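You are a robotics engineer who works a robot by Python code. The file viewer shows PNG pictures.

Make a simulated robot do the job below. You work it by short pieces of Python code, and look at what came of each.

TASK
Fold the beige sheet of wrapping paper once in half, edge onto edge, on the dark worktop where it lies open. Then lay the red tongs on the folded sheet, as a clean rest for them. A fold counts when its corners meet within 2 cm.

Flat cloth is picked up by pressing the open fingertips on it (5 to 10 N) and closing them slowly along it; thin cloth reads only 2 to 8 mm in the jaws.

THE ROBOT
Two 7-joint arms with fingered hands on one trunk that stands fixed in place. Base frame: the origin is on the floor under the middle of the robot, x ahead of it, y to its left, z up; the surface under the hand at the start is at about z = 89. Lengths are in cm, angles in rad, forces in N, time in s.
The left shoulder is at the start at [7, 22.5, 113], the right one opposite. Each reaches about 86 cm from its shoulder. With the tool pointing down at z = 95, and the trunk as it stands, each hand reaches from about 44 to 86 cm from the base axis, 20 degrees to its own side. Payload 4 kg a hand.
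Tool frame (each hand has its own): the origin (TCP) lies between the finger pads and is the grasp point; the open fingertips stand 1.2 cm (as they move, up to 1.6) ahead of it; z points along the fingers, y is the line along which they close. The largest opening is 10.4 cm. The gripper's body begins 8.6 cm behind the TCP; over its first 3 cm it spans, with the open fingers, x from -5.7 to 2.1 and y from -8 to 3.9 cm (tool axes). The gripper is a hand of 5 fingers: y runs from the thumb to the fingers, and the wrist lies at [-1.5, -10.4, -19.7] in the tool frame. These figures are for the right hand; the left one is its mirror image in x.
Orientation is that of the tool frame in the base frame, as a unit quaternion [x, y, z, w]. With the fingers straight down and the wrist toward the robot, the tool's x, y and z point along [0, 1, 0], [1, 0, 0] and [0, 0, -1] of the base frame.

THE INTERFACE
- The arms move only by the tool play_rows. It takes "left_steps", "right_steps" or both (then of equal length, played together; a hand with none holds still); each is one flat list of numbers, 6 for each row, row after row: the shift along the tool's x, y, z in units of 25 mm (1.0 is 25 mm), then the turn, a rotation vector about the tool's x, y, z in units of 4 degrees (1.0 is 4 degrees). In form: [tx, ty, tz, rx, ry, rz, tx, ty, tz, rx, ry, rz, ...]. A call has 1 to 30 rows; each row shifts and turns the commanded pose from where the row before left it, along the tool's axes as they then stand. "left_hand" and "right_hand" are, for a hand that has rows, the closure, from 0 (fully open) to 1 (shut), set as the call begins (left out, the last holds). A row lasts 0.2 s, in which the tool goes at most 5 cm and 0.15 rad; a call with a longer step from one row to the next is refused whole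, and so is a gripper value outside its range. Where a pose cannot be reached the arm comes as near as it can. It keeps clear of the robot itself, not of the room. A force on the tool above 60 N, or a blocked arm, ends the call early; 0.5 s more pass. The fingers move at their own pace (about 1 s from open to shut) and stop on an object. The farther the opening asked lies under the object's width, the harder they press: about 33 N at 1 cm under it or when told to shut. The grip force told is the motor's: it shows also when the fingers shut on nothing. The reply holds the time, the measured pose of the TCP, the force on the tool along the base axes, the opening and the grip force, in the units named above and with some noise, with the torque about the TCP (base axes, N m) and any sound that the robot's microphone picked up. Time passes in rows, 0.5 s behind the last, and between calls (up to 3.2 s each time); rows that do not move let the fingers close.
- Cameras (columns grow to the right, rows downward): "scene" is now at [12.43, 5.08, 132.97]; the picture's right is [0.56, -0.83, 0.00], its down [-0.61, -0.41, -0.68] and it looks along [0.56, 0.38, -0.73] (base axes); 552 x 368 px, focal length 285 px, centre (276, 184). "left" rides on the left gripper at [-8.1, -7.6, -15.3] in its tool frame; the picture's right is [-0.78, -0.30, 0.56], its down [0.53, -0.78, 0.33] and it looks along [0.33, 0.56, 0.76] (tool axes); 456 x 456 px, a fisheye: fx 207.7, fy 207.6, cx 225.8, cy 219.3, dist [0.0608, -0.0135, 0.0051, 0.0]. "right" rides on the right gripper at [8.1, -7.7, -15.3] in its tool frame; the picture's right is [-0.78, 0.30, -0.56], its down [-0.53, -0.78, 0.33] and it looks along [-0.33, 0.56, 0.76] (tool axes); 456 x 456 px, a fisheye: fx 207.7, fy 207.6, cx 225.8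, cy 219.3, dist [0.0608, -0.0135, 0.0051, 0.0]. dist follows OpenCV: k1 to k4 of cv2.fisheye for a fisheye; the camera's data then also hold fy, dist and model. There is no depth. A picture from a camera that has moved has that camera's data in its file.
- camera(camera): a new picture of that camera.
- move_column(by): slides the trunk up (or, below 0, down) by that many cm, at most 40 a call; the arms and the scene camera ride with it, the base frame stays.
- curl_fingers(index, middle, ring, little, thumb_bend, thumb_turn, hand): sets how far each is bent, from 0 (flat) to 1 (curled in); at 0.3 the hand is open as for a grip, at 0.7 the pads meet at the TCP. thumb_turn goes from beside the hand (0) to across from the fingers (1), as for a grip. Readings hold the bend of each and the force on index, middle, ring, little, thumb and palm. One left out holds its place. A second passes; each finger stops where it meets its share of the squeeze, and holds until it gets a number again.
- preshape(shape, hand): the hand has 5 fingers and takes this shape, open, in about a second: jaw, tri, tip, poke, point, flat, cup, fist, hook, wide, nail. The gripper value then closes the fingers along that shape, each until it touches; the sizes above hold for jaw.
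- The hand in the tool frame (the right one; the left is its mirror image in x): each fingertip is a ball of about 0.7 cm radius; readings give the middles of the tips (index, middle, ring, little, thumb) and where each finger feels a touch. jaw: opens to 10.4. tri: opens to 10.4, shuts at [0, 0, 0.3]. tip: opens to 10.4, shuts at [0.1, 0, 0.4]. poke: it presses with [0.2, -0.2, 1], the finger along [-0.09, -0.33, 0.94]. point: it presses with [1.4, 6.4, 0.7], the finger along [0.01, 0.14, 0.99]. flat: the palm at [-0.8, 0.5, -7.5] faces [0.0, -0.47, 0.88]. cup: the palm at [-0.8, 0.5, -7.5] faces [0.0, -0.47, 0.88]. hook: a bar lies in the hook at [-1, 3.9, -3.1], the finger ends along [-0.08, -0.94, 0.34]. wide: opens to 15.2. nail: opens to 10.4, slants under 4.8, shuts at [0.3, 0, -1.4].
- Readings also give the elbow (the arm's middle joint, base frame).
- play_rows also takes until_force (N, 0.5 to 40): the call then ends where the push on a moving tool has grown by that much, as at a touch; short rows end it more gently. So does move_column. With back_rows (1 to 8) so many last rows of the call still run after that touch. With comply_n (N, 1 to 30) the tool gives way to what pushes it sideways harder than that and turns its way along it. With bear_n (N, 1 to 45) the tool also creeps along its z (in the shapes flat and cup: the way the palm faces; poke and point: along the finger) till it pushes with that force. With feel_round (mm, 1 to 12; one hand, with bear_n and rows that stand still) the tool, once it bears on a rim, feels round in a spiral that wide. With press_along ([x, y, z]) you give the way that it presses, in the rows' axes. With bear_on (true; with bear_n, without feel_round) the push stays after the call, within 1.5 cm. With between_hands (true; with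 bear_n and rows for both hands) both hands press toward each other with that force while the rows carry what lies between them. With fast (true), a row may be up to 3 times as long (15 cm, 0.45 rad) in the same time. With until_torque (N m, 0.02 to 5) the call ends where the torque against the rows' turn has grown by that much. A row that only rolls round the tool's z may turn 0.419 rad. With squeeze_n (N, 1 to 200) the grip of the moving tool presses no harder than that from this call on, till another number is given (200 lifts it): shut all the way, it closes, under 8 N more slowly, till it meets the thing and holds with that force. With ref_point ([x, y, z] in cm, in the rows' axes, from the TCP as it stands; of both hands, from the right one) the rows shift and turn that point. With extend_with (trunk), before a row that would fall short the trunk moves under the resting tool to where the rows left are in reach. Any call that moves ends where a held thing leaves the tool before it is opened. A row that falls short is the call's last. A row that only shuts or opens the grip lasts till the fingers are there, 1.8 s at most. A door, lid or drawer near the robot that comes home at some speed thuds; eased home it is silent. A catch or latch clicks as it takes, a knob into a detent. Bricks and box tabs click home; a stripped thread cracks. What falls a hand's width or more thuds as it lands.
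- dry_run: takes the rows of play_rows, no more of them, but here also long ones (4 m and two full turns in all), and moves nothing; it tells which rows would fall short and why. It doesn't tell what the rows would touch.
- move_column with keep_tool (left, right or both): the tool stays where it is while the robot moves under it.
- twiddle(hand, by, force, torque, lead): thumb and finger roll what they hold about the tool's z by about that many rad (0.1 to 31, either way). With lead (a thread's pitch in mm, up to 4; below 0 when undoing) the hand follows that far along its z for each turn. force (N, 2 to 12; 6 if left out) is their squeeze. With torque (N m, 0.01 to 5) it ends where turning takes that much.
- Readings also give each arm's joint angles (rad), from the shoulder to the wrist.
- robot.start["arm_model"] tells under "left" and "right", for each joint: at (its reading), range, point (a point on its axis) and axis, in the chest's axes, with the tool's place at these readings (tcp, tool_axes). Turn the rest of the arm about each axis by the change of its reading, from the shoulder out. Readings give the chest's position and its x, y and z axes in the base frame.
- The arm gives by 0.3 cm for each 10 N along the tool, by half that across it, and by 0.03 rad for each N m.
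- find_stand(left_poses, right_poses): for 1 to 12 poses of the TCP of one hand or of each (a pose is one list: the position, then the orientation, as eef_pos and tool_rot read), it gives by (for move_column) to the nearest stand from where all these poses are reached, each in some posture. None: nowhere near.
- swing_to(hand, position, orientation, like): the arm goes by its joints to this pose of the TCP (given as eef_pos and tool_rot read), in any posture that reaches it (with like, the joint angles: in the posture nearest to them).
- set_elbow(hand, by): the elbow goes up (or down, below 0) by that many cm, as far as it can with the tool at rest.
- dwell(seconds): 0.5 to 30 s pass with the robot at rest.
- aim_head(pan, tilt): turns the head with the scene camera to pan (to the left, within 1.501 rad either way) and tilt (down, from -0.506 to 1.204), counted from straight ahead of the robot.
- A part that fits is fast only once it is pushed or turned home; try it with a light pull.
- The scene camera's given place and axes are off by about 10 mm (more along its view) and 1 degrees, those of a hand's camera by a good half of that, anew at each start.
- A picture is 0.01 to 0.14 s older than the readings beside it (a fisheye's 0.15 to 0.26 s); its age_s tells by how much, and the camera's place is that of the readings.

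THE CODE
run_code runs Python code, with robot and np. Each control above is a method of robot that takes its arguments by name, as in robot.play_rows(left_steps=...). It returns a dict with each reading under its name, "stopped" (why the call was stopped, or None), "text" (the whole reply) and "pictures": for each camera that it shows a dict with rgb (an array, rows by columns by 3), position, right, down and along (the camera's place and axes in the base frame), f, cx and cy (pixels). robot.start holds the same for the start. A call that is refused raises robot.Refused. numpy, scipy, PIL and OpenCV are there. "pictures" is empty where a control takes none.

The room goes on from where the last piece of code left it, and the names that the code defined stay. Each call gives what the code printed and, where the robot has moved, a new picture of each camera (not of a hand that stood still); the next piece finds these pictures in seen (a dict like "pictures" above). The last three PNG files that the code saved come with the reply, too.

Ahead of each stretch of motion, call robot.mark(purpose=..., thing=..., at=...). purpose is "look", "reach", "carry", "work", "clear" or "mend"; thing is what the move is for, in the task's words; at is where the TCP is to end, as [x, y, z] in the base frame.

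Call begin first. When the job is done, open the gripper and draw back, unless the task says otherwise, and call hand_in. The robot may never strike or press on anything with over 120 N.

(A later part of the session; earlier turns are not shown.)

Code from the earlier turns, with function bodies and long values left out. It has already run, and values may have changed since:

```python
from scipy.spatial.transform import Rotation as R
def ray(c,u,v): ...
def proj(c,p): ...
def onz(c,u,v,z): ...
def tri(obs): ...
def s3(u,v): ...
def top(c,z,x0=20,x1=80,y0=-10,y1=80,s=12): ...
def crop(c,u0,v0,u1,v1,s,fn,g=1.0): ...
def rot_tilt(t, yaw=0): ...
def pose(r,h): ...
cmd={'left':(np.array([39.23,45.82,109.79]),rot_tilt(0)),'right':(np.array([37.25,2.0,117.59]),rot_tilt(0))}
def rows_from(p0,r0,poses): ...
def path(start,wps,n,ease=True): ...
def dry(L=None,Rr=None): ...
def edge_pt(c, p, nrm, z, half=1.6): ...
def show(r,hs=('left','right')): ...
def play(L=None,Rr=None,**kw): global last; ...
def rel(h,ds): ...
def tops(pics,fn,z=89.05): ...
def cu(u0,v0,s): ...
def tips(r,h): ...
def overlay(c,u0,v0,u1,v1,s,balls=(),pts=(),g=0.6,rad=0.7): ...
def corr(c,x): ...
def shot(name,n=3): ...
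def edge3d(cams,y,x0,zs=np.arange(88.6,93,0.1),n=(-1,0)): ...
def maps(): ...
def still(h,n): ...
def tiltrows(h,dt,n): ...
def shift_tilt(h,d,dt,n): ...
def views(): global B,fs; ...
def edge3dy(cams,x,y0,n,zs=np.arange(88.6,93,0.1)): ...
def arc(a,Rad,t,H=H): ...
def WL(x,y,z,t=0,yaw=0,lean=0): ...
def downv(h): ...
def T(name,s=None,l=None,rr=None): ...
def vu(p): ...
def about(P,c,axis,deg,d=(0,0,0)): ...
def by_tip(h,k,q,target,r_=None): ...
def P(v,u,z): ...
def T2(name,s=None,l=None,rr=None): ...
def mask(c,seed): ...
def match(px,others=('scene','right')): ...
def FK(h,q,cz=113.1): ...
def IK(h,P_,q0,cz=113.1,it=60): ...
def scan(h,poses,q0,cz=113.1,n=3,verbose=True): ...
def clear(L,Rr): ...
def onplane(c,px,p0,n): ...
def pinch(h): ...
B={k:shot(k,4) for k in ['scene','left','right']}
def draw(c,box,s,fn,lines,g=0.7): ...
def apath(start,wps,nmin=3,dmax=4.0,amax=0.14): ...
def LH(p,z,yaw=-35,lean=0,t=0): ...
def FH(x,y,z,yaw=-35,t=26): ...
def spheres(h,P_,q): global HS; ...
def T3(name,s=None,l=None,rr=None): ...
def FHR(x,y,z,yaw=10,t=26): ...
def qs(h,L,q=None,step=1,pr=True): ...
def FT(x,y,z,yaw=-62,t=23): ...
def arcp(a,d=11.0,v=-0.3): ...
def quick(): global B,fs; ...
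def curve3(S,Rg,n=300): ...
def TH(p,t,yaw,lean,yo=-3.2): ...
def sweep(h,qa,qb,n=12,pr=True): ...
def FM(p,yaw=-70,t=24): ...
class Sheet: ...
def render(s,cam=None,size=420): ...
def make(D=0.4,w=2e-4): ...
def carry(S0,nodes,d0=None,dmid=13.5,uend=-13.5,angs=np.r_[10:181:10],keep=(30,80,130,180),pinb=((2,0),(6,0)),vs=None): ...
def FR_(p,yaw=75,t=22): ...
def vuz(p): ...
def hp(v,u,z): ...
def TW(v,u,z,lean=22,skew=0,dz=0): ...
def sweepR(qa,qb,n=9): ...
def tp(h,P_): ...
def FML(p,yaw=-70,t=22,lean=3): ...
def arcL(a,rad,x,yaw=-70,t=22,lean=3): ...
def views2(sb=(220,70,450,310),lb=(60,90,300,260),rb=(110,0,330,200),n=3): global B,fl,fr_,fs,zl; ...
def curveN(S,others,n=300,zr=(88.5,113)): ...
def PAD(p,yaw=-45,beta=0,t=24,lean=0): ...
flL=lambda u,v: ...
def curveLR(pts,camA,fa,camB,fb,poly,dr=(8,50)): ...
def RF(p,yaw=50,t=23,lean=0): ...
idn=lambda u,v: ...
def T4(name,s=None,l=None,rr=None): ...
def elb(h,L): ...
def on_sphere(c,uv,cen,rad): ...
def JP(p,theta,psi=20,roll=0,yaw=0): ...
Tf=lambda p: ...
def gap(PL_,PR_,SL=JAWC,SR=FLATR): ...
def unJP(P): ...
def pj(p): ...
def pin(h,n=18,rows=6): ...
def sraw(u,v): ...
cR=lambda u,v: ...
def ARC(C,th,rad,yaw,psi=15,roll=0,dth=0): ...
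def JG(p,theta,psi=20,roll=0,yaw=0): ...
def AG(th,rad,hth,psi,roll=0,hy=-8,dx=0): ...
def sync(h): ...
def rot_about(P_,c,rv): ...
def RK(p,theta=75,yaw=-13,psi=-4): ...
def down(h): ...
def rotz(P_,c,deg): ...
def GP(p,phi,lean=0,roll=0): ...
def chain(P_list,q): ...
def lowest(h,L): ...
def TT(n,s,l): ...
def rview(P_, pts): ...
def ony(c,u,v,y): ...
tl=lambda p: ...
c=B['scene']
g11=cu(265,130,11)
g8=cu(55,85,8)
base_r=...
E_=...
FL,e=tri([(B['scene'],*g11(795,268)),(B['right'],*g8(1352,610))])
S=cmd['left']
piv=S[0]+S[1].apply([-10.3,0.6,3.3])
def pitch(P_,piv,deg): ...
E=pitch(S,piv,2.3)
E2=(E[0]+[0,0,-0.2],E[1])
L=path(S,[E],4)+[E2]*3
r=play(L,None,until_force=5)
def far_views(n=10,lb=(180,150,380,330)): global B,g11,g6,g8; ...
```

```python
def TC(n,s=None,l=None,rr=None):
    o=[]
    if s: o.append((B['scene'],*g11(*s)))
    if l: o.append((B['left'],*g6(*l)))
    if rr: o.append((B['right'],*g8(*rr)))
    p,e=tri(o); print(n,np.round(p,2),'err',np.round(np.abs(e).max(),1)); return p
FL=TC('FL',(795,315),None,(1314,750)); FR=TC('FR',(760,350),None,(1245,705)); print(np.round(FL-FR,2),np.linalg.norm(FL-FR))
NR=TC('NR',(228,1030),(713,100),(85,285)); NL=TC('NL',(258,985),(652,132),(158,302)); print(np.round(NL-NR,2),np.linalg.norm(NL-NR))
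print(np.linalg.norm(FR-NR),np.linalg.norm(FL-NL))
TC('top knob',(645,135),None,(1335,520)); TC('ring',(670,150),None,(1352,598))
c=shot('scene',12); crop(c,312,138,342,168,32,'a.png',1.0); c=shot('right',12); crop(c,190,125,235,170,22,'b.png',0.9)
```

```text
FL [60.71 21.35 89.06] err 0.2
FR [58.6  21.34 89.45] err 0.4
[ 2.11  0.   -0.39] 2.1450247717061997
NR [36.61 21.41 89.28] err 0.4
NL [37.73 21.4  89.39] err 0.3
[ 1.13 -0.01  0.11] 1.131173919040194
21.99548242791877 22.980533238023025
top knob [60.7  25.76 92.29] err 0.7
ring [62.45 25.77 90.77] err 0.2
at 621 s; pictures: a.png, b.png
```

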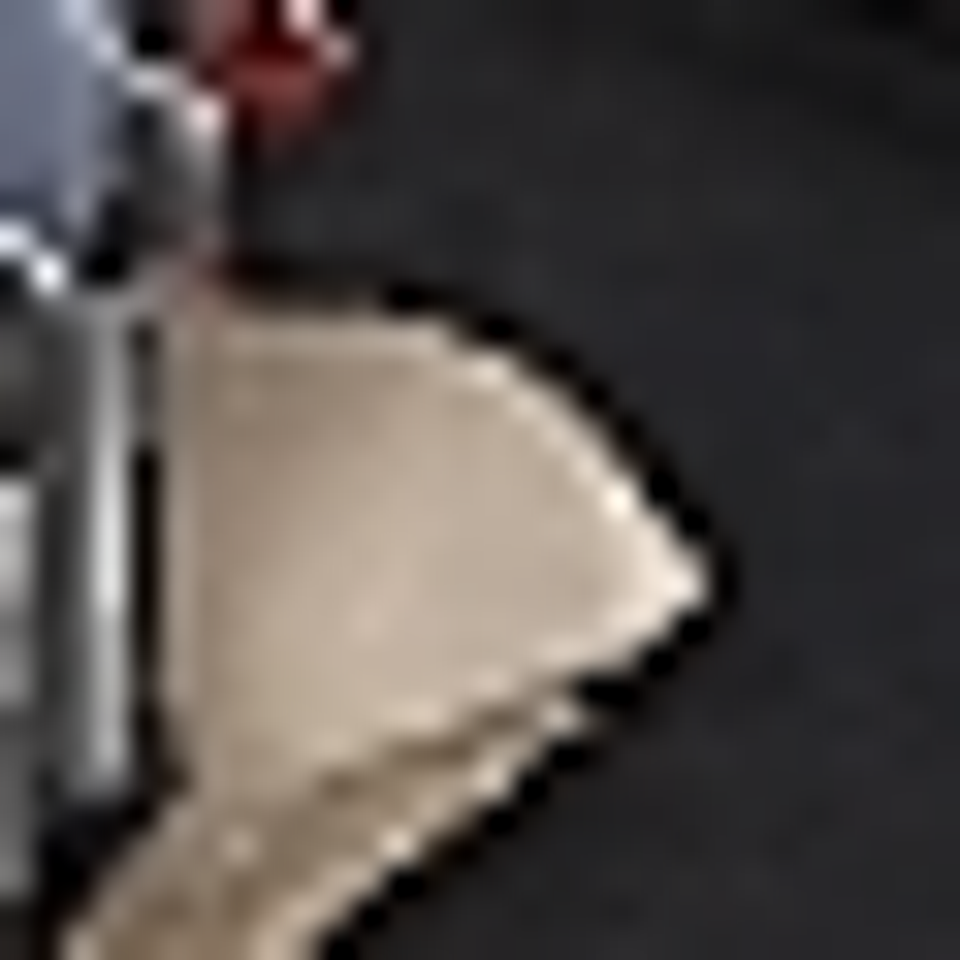

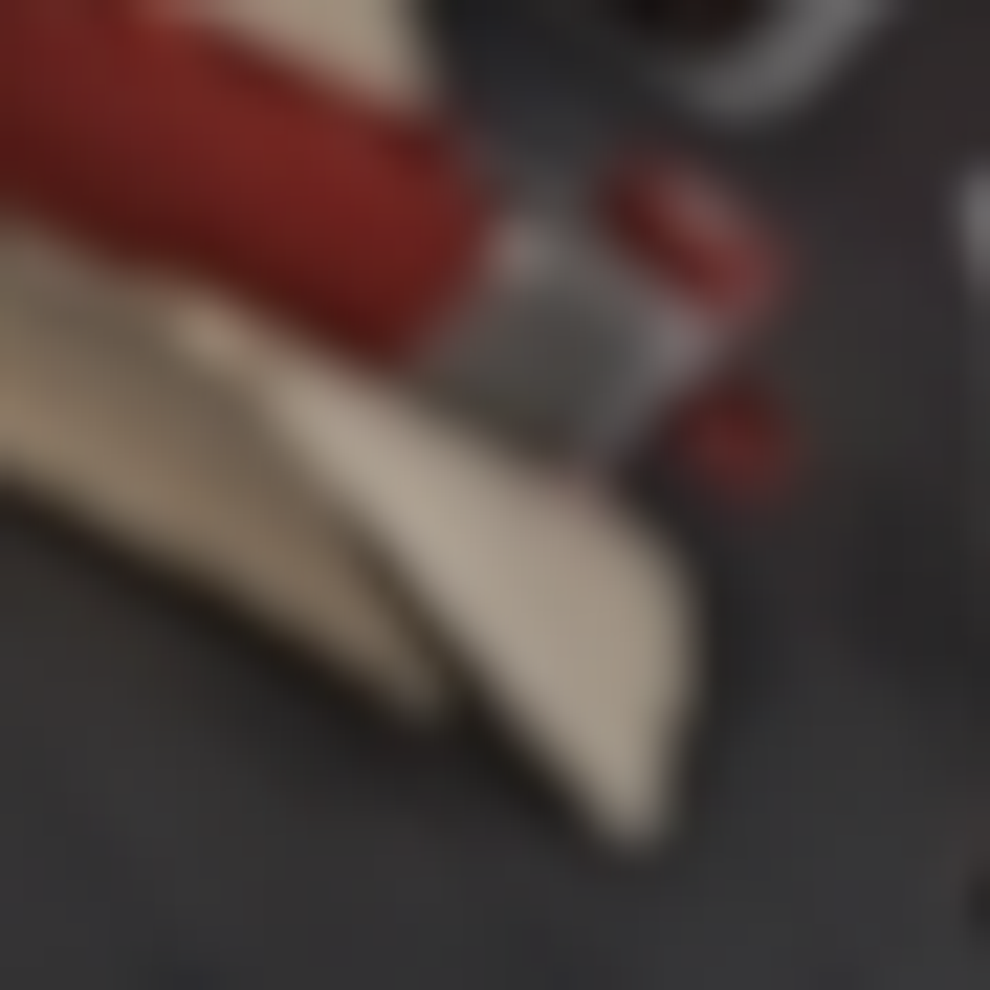

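```python
fs=g11
print('flap'); curveN([(745,338),(700,362),(650,392),(610,428)],[(B['right'],g8,[(730,410),(850,443),(950,478),(1045,510),(1150,555),(1200,620),(1260,690),(1314,750)])],zr=(88.5,95))
print('base'); curveN([(760,350),(700,395),(640,445),(580,505),(540,560),(480,660),(420,765),(330,900)],[(B['right'],g8,[(85,285),(280,355),(470,402),(630,412),(700,440),(780,484),(860,508),(960,558),(1100,625),(1245,705)])],zr=(88.5,95));
Pa=RF((56.9,19.2,90.7),60,20); Pb=RF((56.9,22.0,89.8),60,20)
print(np.round(tp('right',Pb),1))
Rr=apath(cmd['right'],[RF((57.4,15,92.8),59,20),Pa],7,dmax=2.5); print(dry(None,Rr)[:60]); clear(None,Rr+[Pb]); print(elb('right',Rr+[Pb]))
```

```text
flap
(745, 338) [58.5 21.7 89.8] [0.1]
(700, 362) [56.3 21.8 90.6] [0.1]
(650, 392) [54.4 22.1 91.1] [0.2]
(610, 428) [53.  22.4 91. ] [0.]
base
(760, 350) [58.7 21.3 89.5] [0.9]
(700, 395) [56.7 21.9 89.3] [0.1]
(640, 445) [54.5 22.2 89.3] [0.1]
(580, 505) [52.1 22.4 89.4] [0.2]
(540, 560) [50.  22.3 89.6] [0.1]
(480, 660) [46.6 21.8 90. ] [0.1]
(420, 765) [43.7 21.5 89.7] [0.2]
(330, 900) [40.3 21.4 89.2] [0.2]
[[54.4 22.2 89.8]
 [56.8 22.1 89.8]
 [58.3 20.2 90. ]
 [59.  16.7 90.3]
 [49.7 19.7 90.6]]
every row is in reach
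right fingertips at the last pose, as 
gap between the arms: [11.0, 10.0, 8.4, 6.9, 5.5, 4.5, 4.0, 1.9] 
lowest non-tip part: 87.5
([[34.0, -40.0, 108.0], [36.0, -37.0, 105.0], [36.0, -33.0, 103.0], [37.0, -31.0, 102.0]], array([ 1.2 ,  0.31, -1.57,  1.68, -2.45,  0.6 , -2.51]), np.float64(0.0))
at 621 s; pictures: scene
```

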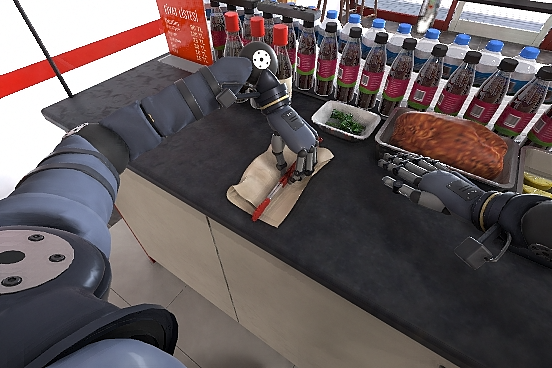

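```python
Pa=RF((55.6,20.3,90.25),60,21); Pb=RF((55.6,22.9,89.8),60,21)
print(np.round(tp('right',Pb),1))
Rr=apath(cmd['right'],[RF((56.6,15.5,92.6),59,20.5),Pa],8,dmax=2.2); clear(None,Rr+[Pb])
robot.mark(purpose='work',thing='sheet of wrapping paper',at=[float(x) for x in Pb[0]])
if 'short' not in dry(None,Rr):
    r=play(None,Rr); show(r); print(tips(r,'right'))
B={k:shot(k,6) for k in ['scene','left','right']}
crop(B['scene'],275,130,365,220,11,'c.png',0.8); g11=cu(275,130,11)
crop(B['right'],130,70,330,220,6,'b.png',0.8); g8=cu(130,70,6)
T_=tips(r,'right'); print([np.round((proj(B['scene'],p)-np.array(g11(0,0)))*11).tolist() for p in T_])
```

```text
[[53.1 23.1 89.8]
 [55.5 23.  89.8]
 [57.  21.1 90. ]
 [57.7 17.6 90.3]
 [48.4 20.6 90.5]]
gap between the arms: [11.0, 10.1, 8.6, 7.0, 5.5, 4.4, 3.6, 2.9, 0.4] 
lowest non-tip part: 87.4
t 622.8 stopped None
left pos [47.83 25.94 90.7 ] cmd [47.74 25.99 90.68] roterr deg [ 0.31 -0.26 -0.27] F [1.0, 0.1, 2.3] M [-0.02, 0.01, -0.11] w 0.73 gf 28.3
   ff [11.1, 8.1, 3.6, 0.0, 22.2, 0.0] tips [[-0.45, 0.9, 0.33], [0.99, 0.75, 0.1], [2.58, 0.67, -0.18], [4.16, 0.59, -1.28], [0.07, -1.28, 0.25]] elbow [24.71, 48.26, 102.68]
right pos [49.97 12.89 84.63] cmd [50.04 12.88 84.6 ] roterr deg [-0.16 -0.14 -0.2 ] F [-0.7, 1.1, 0.4] M [-0.03, 0.03, -0.03] w 0.0 gf 0.2
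   ff [0.0, 0.0, 0.0, 0.0, 0.1, 0.0] tips [[1.22, 9.62, -2.37], [-0.99, 10.63, -1.93], [-3.19, 9.84, -2.49], [-5.55, 7.52, -3.69], [4.01, 5.66, -4.62]] elbow [36.1, -32.67, 101.08]
[[52.99 20.55 90.28]
 [55.46 20.39 90.23]
 [56.89 18.47 90.48]
 [57.62 15.04 90.78]
 [48.31 18.06 90.95]]
[[535.0, 447.0], [599.0, 378.0], [722.0, 364.0], [904.0, 398.0], [544.0, 627.0]]
at 623 s; pictures: scene, right, c.png, b.png
```

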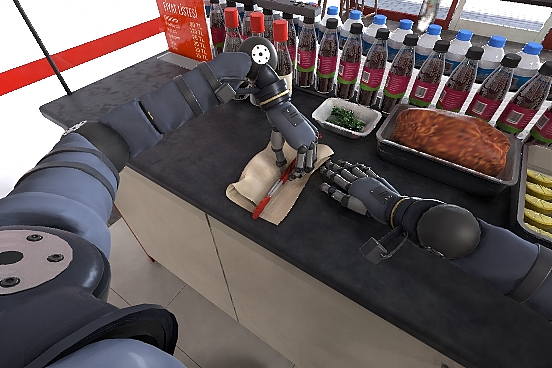

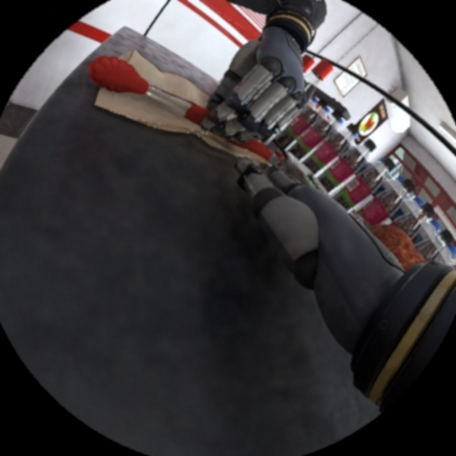

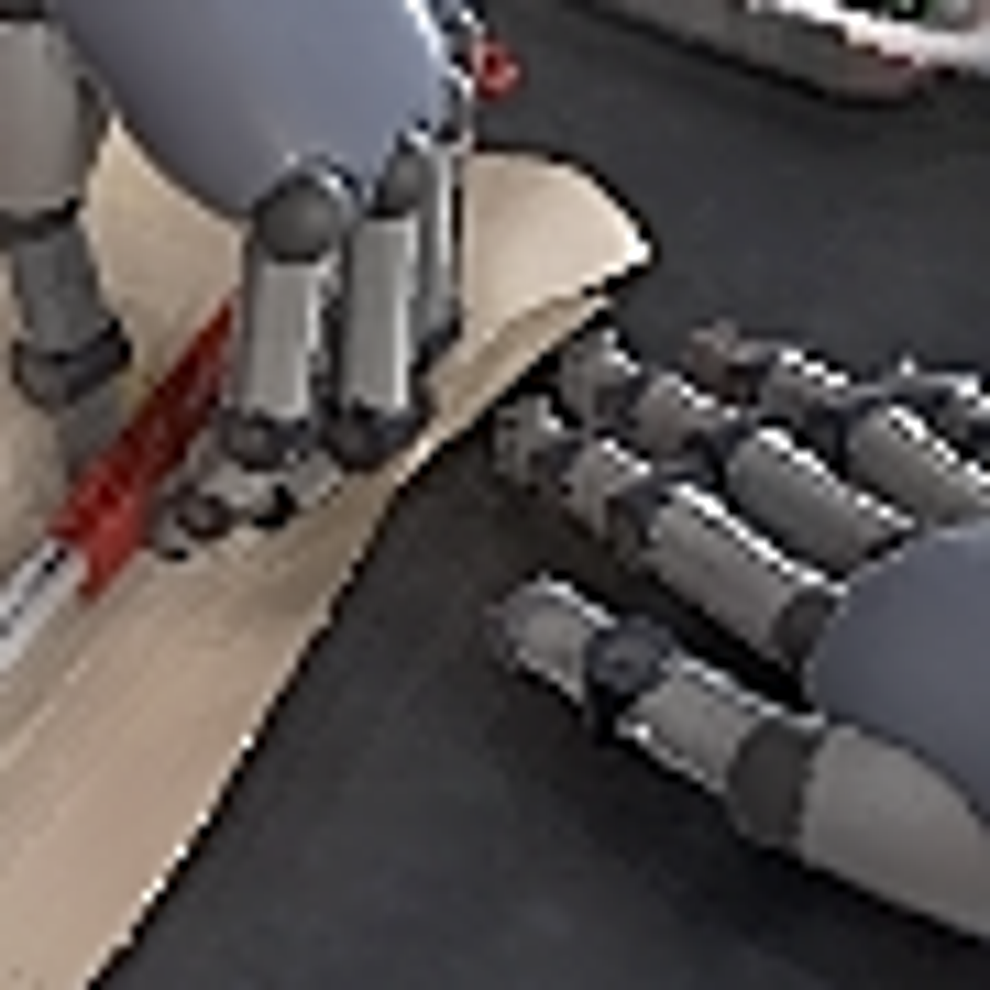

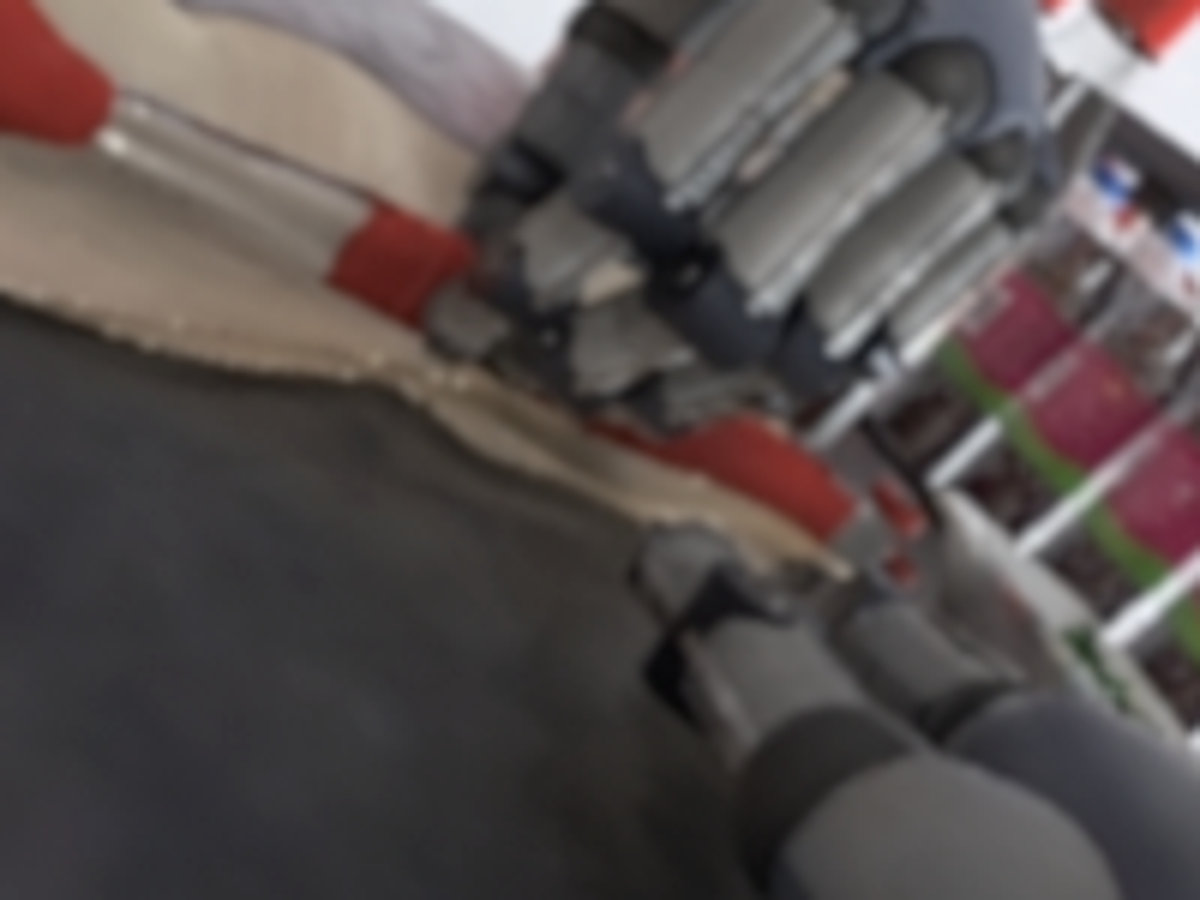

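```python
P1=RF((55.7,21.9,90.2),60,21); P2=RF((55.7,22.8,90.0),60,21); P3=RF((55.7,22.9,89.5),60,21)
Rr=path(cmd['right'],[P1,P2],6,ease=False)+[RF((55.7,22.9,89.75),60,21),P3,P3,P3]
if 'short' not in dry(None,Rr):
    r=play(None,Rr,until_force=6); show(r); print(tips(r,'right'),r.get('right_mean force'))
    if r['stopped']: sync('right')
B={k:shot(k,6) for k in ['scene','left','right']}
crop(B['scene'],255,125,350,235,10,'c.png',0.9); g11=cu(255,125,10)
crop(B['right'],90,70,330,220,6,'b.png',0.8); g8=cu(90,70,6)
crop(B['left'],180,150,380,330,5,'a.png',0.9); g6=cu(180,150,5)
```

```text
t 625.1 stopped None
left pos [47.88 25.93 90.69] cmd [47.74 25.99 90.68] roterr deg [ 0.09 -0.25 -0.02] F [2.8, -0.3, 2.8] M [0.01, -0.03, -0.04] w 0.29 gf 27.6
   ff [17.7, 7.6, 1.3, 0.8, 27.2, 0.0] tips [[-0.56, 1.01, 0.37], [1.28, 0.88, 0.43], [2.69, 0.7, -0.12], [4.15, 0.45, -1.32], [-0.31, -0.95, 0.15]] elbow [24.71, 48.26, 102.68]
right pos [50.05 15.48 83.94] cmd [50.14 15.48 83.85] roterr deg [ 0.18 -0.23 -0.21] F [-0.3, -0.2, 1.2] M [0.12, -0.08, 0.02] w 0.0 gf 0.1
   ff [0.0, 0.0, 0.0, 0.0, 0.0, 0.1] tips [[1.13, 9.69, -2.48], [-0.97, 10.64, -2.12], [-3.19, 9.84, -2.49], [-5.55, 7.52, -3.69], [4.01, 5.66, -4.62]] elbow [36.66, -30.05, 100.26]
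[[53.16 23.08 89.76]
 [55.48 22.9  89.78]
 [56.96 21.02 89.84]
 [57.69 17.59 90.12]
 [48.39 20.61 90.29]] [0.05, 0.41, 1.23]
at 625 s; pictures: scene, right, left, c.png, b.png, a.png
```

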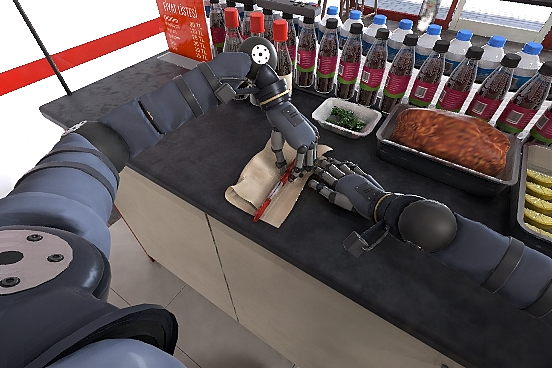

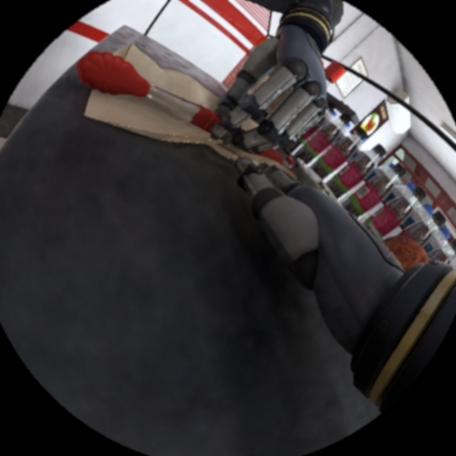

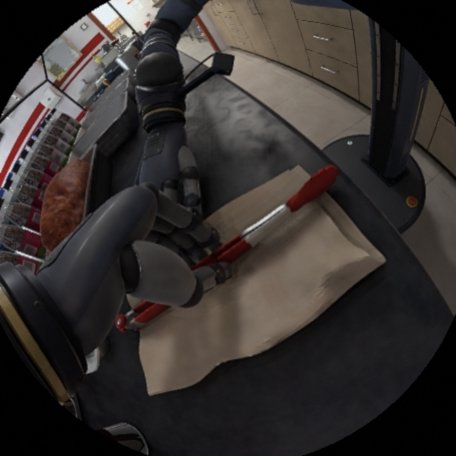

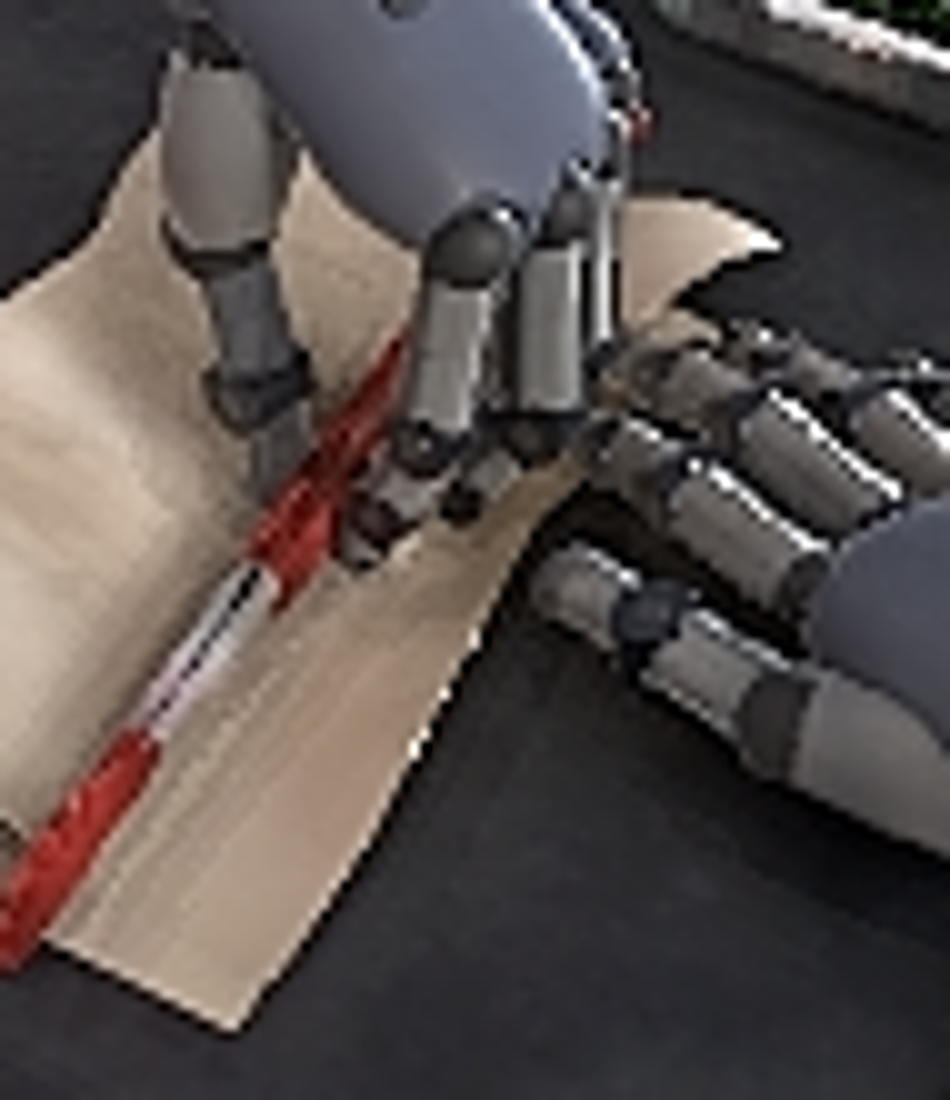

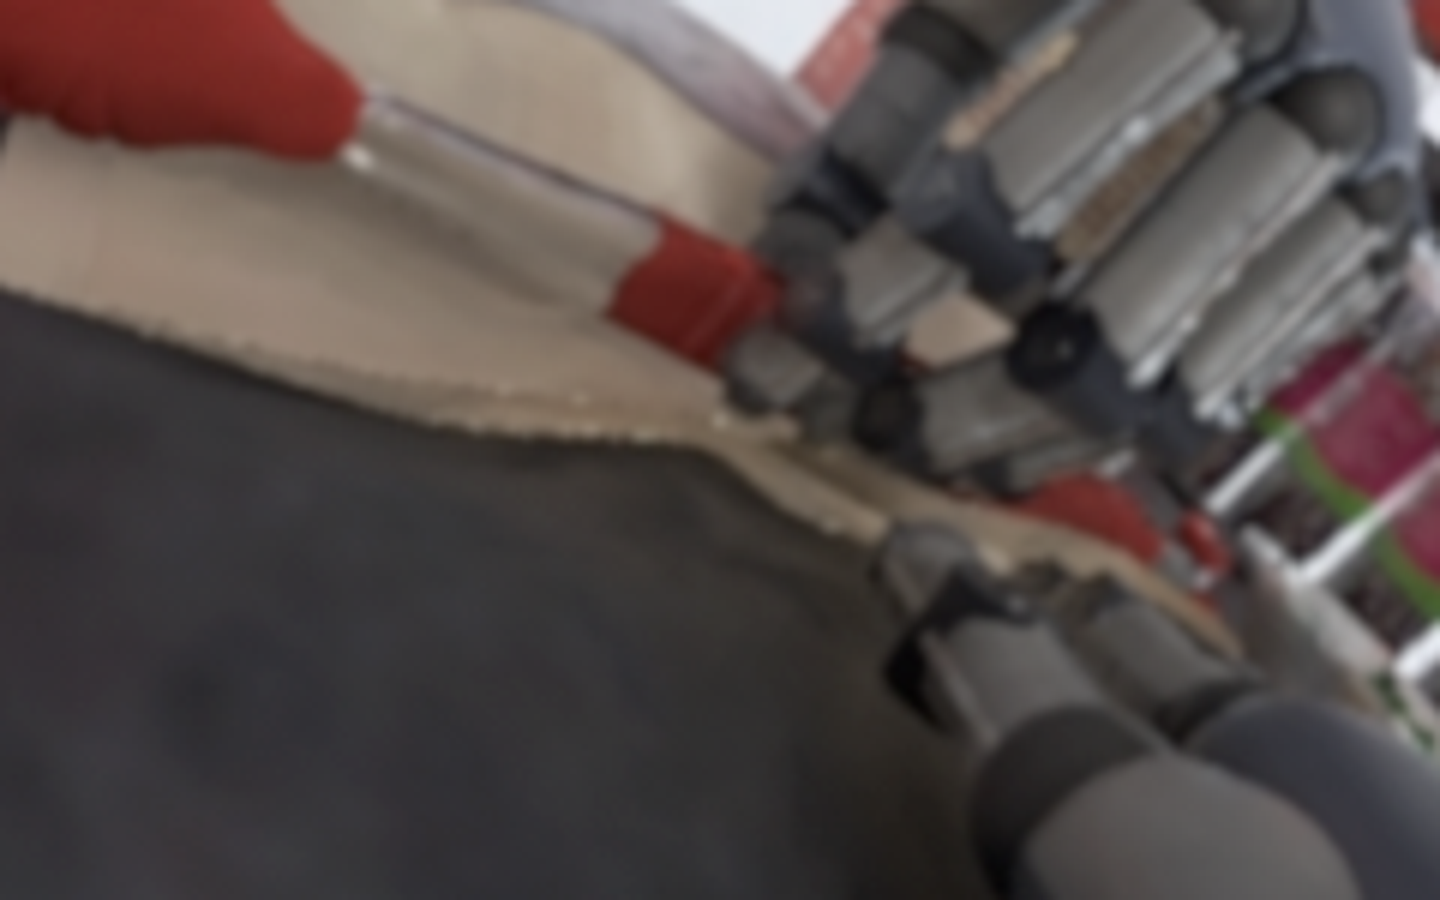

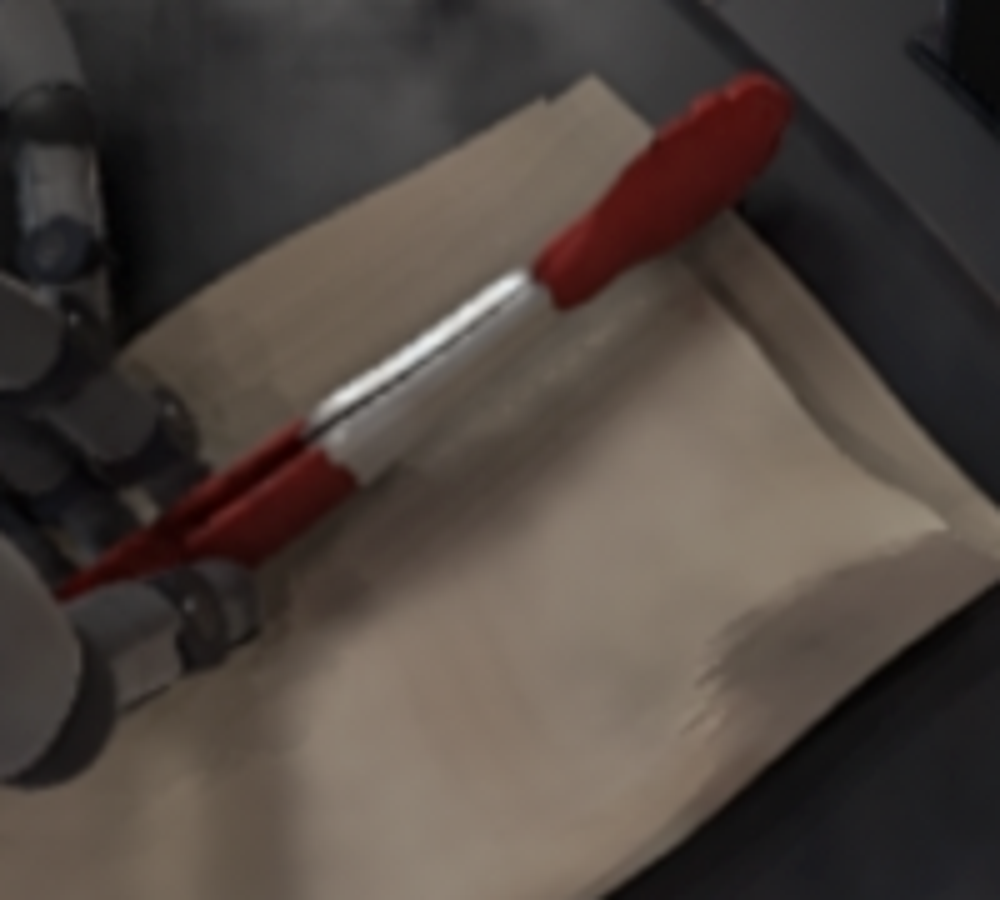

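```python
S=cmd['left']; off=lambda P_,d:(P_[0]+np.array(d,float),P_[1])
E=off(S,[2.3,0.5,0.08])
L=[off(S,[0,0,0.4]),off(S,[0.2,0.1,0.9]),off(S,[0.8,0.3,1.1]),off(S,[1.6,0.45,1.1]),off(S,[2.2,0.5,0.9]),off(S,[2.3,0.5,0.4]),E,E,E]
P4=RF((55.7,22.85,89.2),60,21); Rr=[P4]*len(L)
robot.mark(purpose='carry',thing='red tongs',at=[float(x) for x in E[0]])
if 'short' not in dry(L,Rr):
    r=play(L,Rr); show(r); print(tips(r,'right'),r.get('left_mean force'),r.get('right_mean force'))
def v3(n=6):
    global B,g11,g8,g6
    B={k:shot(k,n) for k in ['scene','left','right']}
    crop(B['scene'],245,120,355,235,9,'c.png',0.9); g11=cu(245,120,9)
    crop(B['right'],40,40,320,200,5,'b.png',0.8); g8=cu(40,40,5)
    crop(B['left'],200,140,400,320,5,'a.png',0.9); g6=cu(200,140,5)
v3()
```

```text
t 627.0 stopped None
left pos [49.9  26.56 90.75] cmd [50.04 26.49 90.76] roterr deg [ 0.09 -0.25 -0.02] F [0.8, 0.3, 0.5] M [-0.02, 0.0, 0.0] w 0.29 gf 27.9
   ff [18.5, 7.4, 0.9, 0.2, 27.1, 0.0] tips [[-0.55, 1.03, 0.53], [1.28, 0.88, 0.43], [2.69, 0.7, -0.12], [4.15, 0.45, -1.32], [-0.41, -1.0, 0.18]] elbow [26.24, 47.35, 102.47]
right pos [50.31 15.49 83.75] cmd [50.14 15.43 83.55] roterr deg [ 0.58 -0.59 -0.15] F [1.1, 0.3, 4.0] M [0.24, -0.19, 0.03] w 9.61 gf 0.1
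   ff [0.1, 0.2, 0.0, 0.0, 0.1, 0.0] tips [[1.23, 9.62, -2.48], [-1.04, 10.69, -1.94], [-3.19, 9.84, -2.49], [-5.55, 7.52, -3.69], [4.01, 5.66, -4.62]] elbow [36.68, -30.36, 100.19]
[[53.25 23.05 89.62]
 [55.81 22.94 89.52]
 [57.17 21.   89.73]
 [57.91 17.57 89.99]
 [48.6  20.58 90.13]] [0.14, 0.22, 1.06] [-0.22, 0.33, 3.81]
at 627 s; pictures: scene, right, left, c.png, b.png, a.png
```

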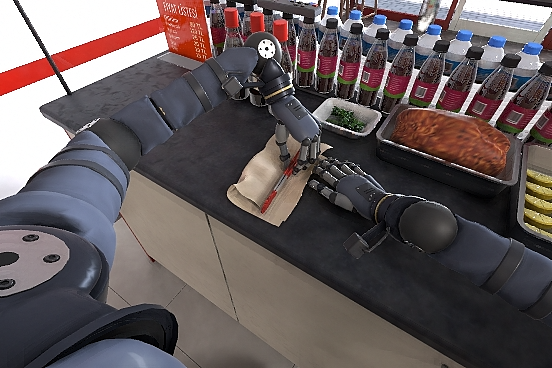

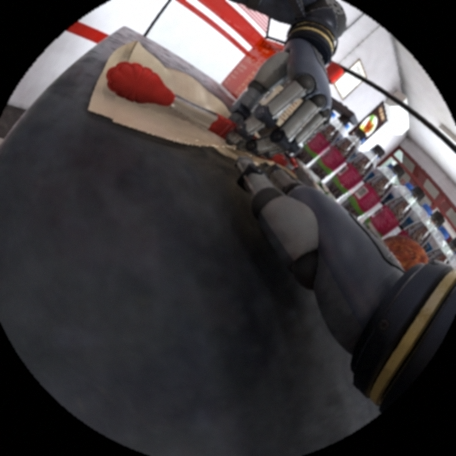

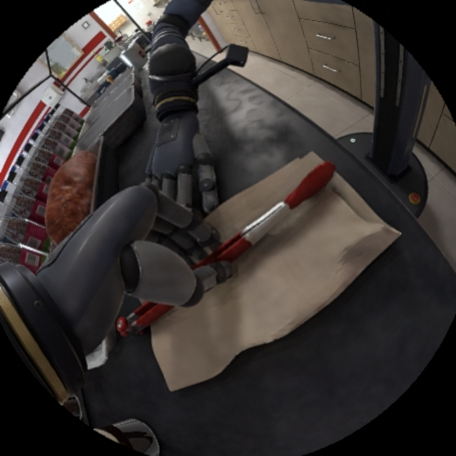

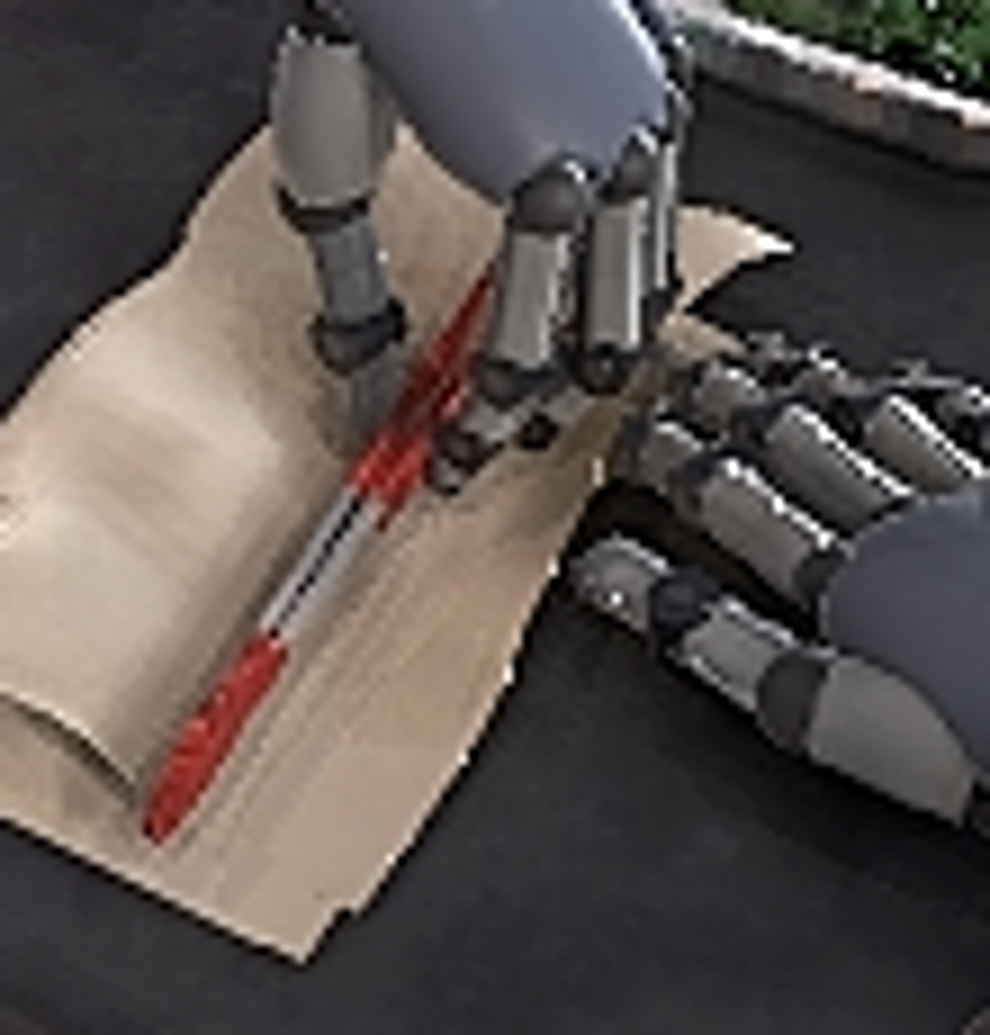

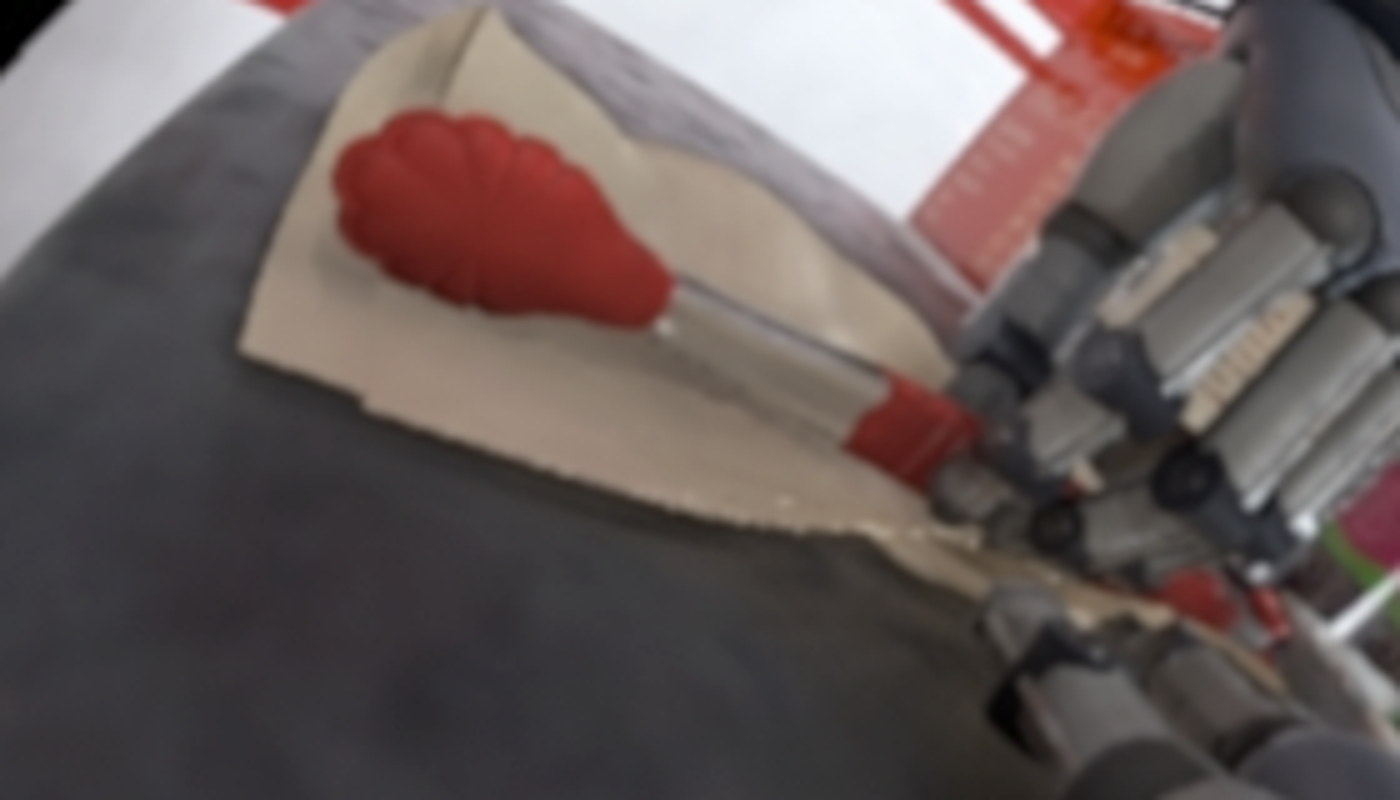

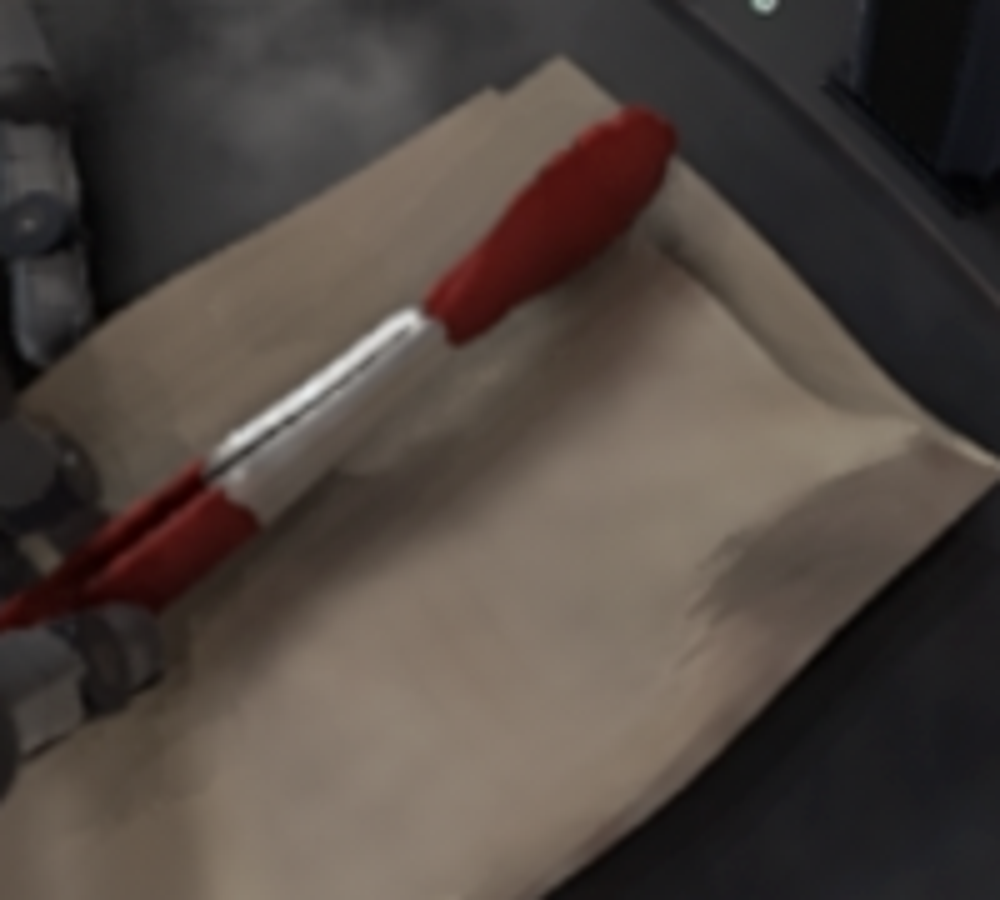

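```python
def near_pair(sNR,lNR,rNR,sNL,lNL,rNL):
    a=TC('NR',sNR,lNR,rNR); b=TC('NL',sNL,lNL,rNL); print(np.round(b-a,2),round(np.linalg.norm(b-a),2)); return a,b
near_pair((303,966),(560,54),(238,350),(358,915),(490,88),(363,410))
S=cmd['right']; E=off(S,[2.5,-0.1,-0.1])
Rr=path(S,[E],10)+[E]*2
robot.mark(purpose='work',thing='sheet of wrapping paper',at=[float(x) for x in E[0]])
if 'short' not in dry(None,Rr):
    r=play(None,Rr); show(r); print(tips(r,'right'),r.get('left_mean force'),r.get('right_mean force'))
v3()
```

```text
NR [36.46 21.05 89.13] err 1.2
NL [38.12 20.79 89.13] err 1.1
[ 1.66 -0.26 -0.01] 1.68
t 629.9 stopped None
left pos [49.93 26.59 90.74] cmd [50.04 26.49 90.76] roterr deg [ 0.09 -0.25 -0.02] F [-0.2, -1.0, 1.4] M [-0.02, 0.0, -0.02] w 0.29 gf 27.6
   ff [18.7, 7.7, 1.0, 0.2, 26.9, 0.0] tips [[-0.64, 1.08, 0.5], [1.28, 0.88, 0.43], [2.69, 0.7, -0.12], [4.15, 0.45, -1.32], [-0.41, -1.0, 0.18]] elbow [26.24, 47.35, 102.47]
right pos [52.45 15.4  83.7 ] cmd [52.64 15.33 83.45] roterr deg [ 0.72 -0.85  0.41] F [-1.4, 1.7, 4.8] M [0.24, -0.33, 0.24] w 0.0 gf 0.0
   ff [0.0, 0.2, 0.0, 0.0, 0.0, 0.0] tips [[1.26, 9.61, -2.41], [-1.05, 10.59, -1.99], [-3.19, 9.84, -2.49], [-5.55, 7.52, -3.69], [4.01, 5.66, -4.62]] elbow [36.91, -30.0, 101.34]
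[[55.27 23.   89.53]
 [57.81 22.79 89.53]
 [59.23 20.96 89.72]
 [60.   17.54 89.98]
 [50.66 20.46 90.08]] [1.02, -0.62, 1.33] [-2.58, 0.41, 4.89]
at 630 s; pictures: scene, right, c.png, b.png, a.png
```

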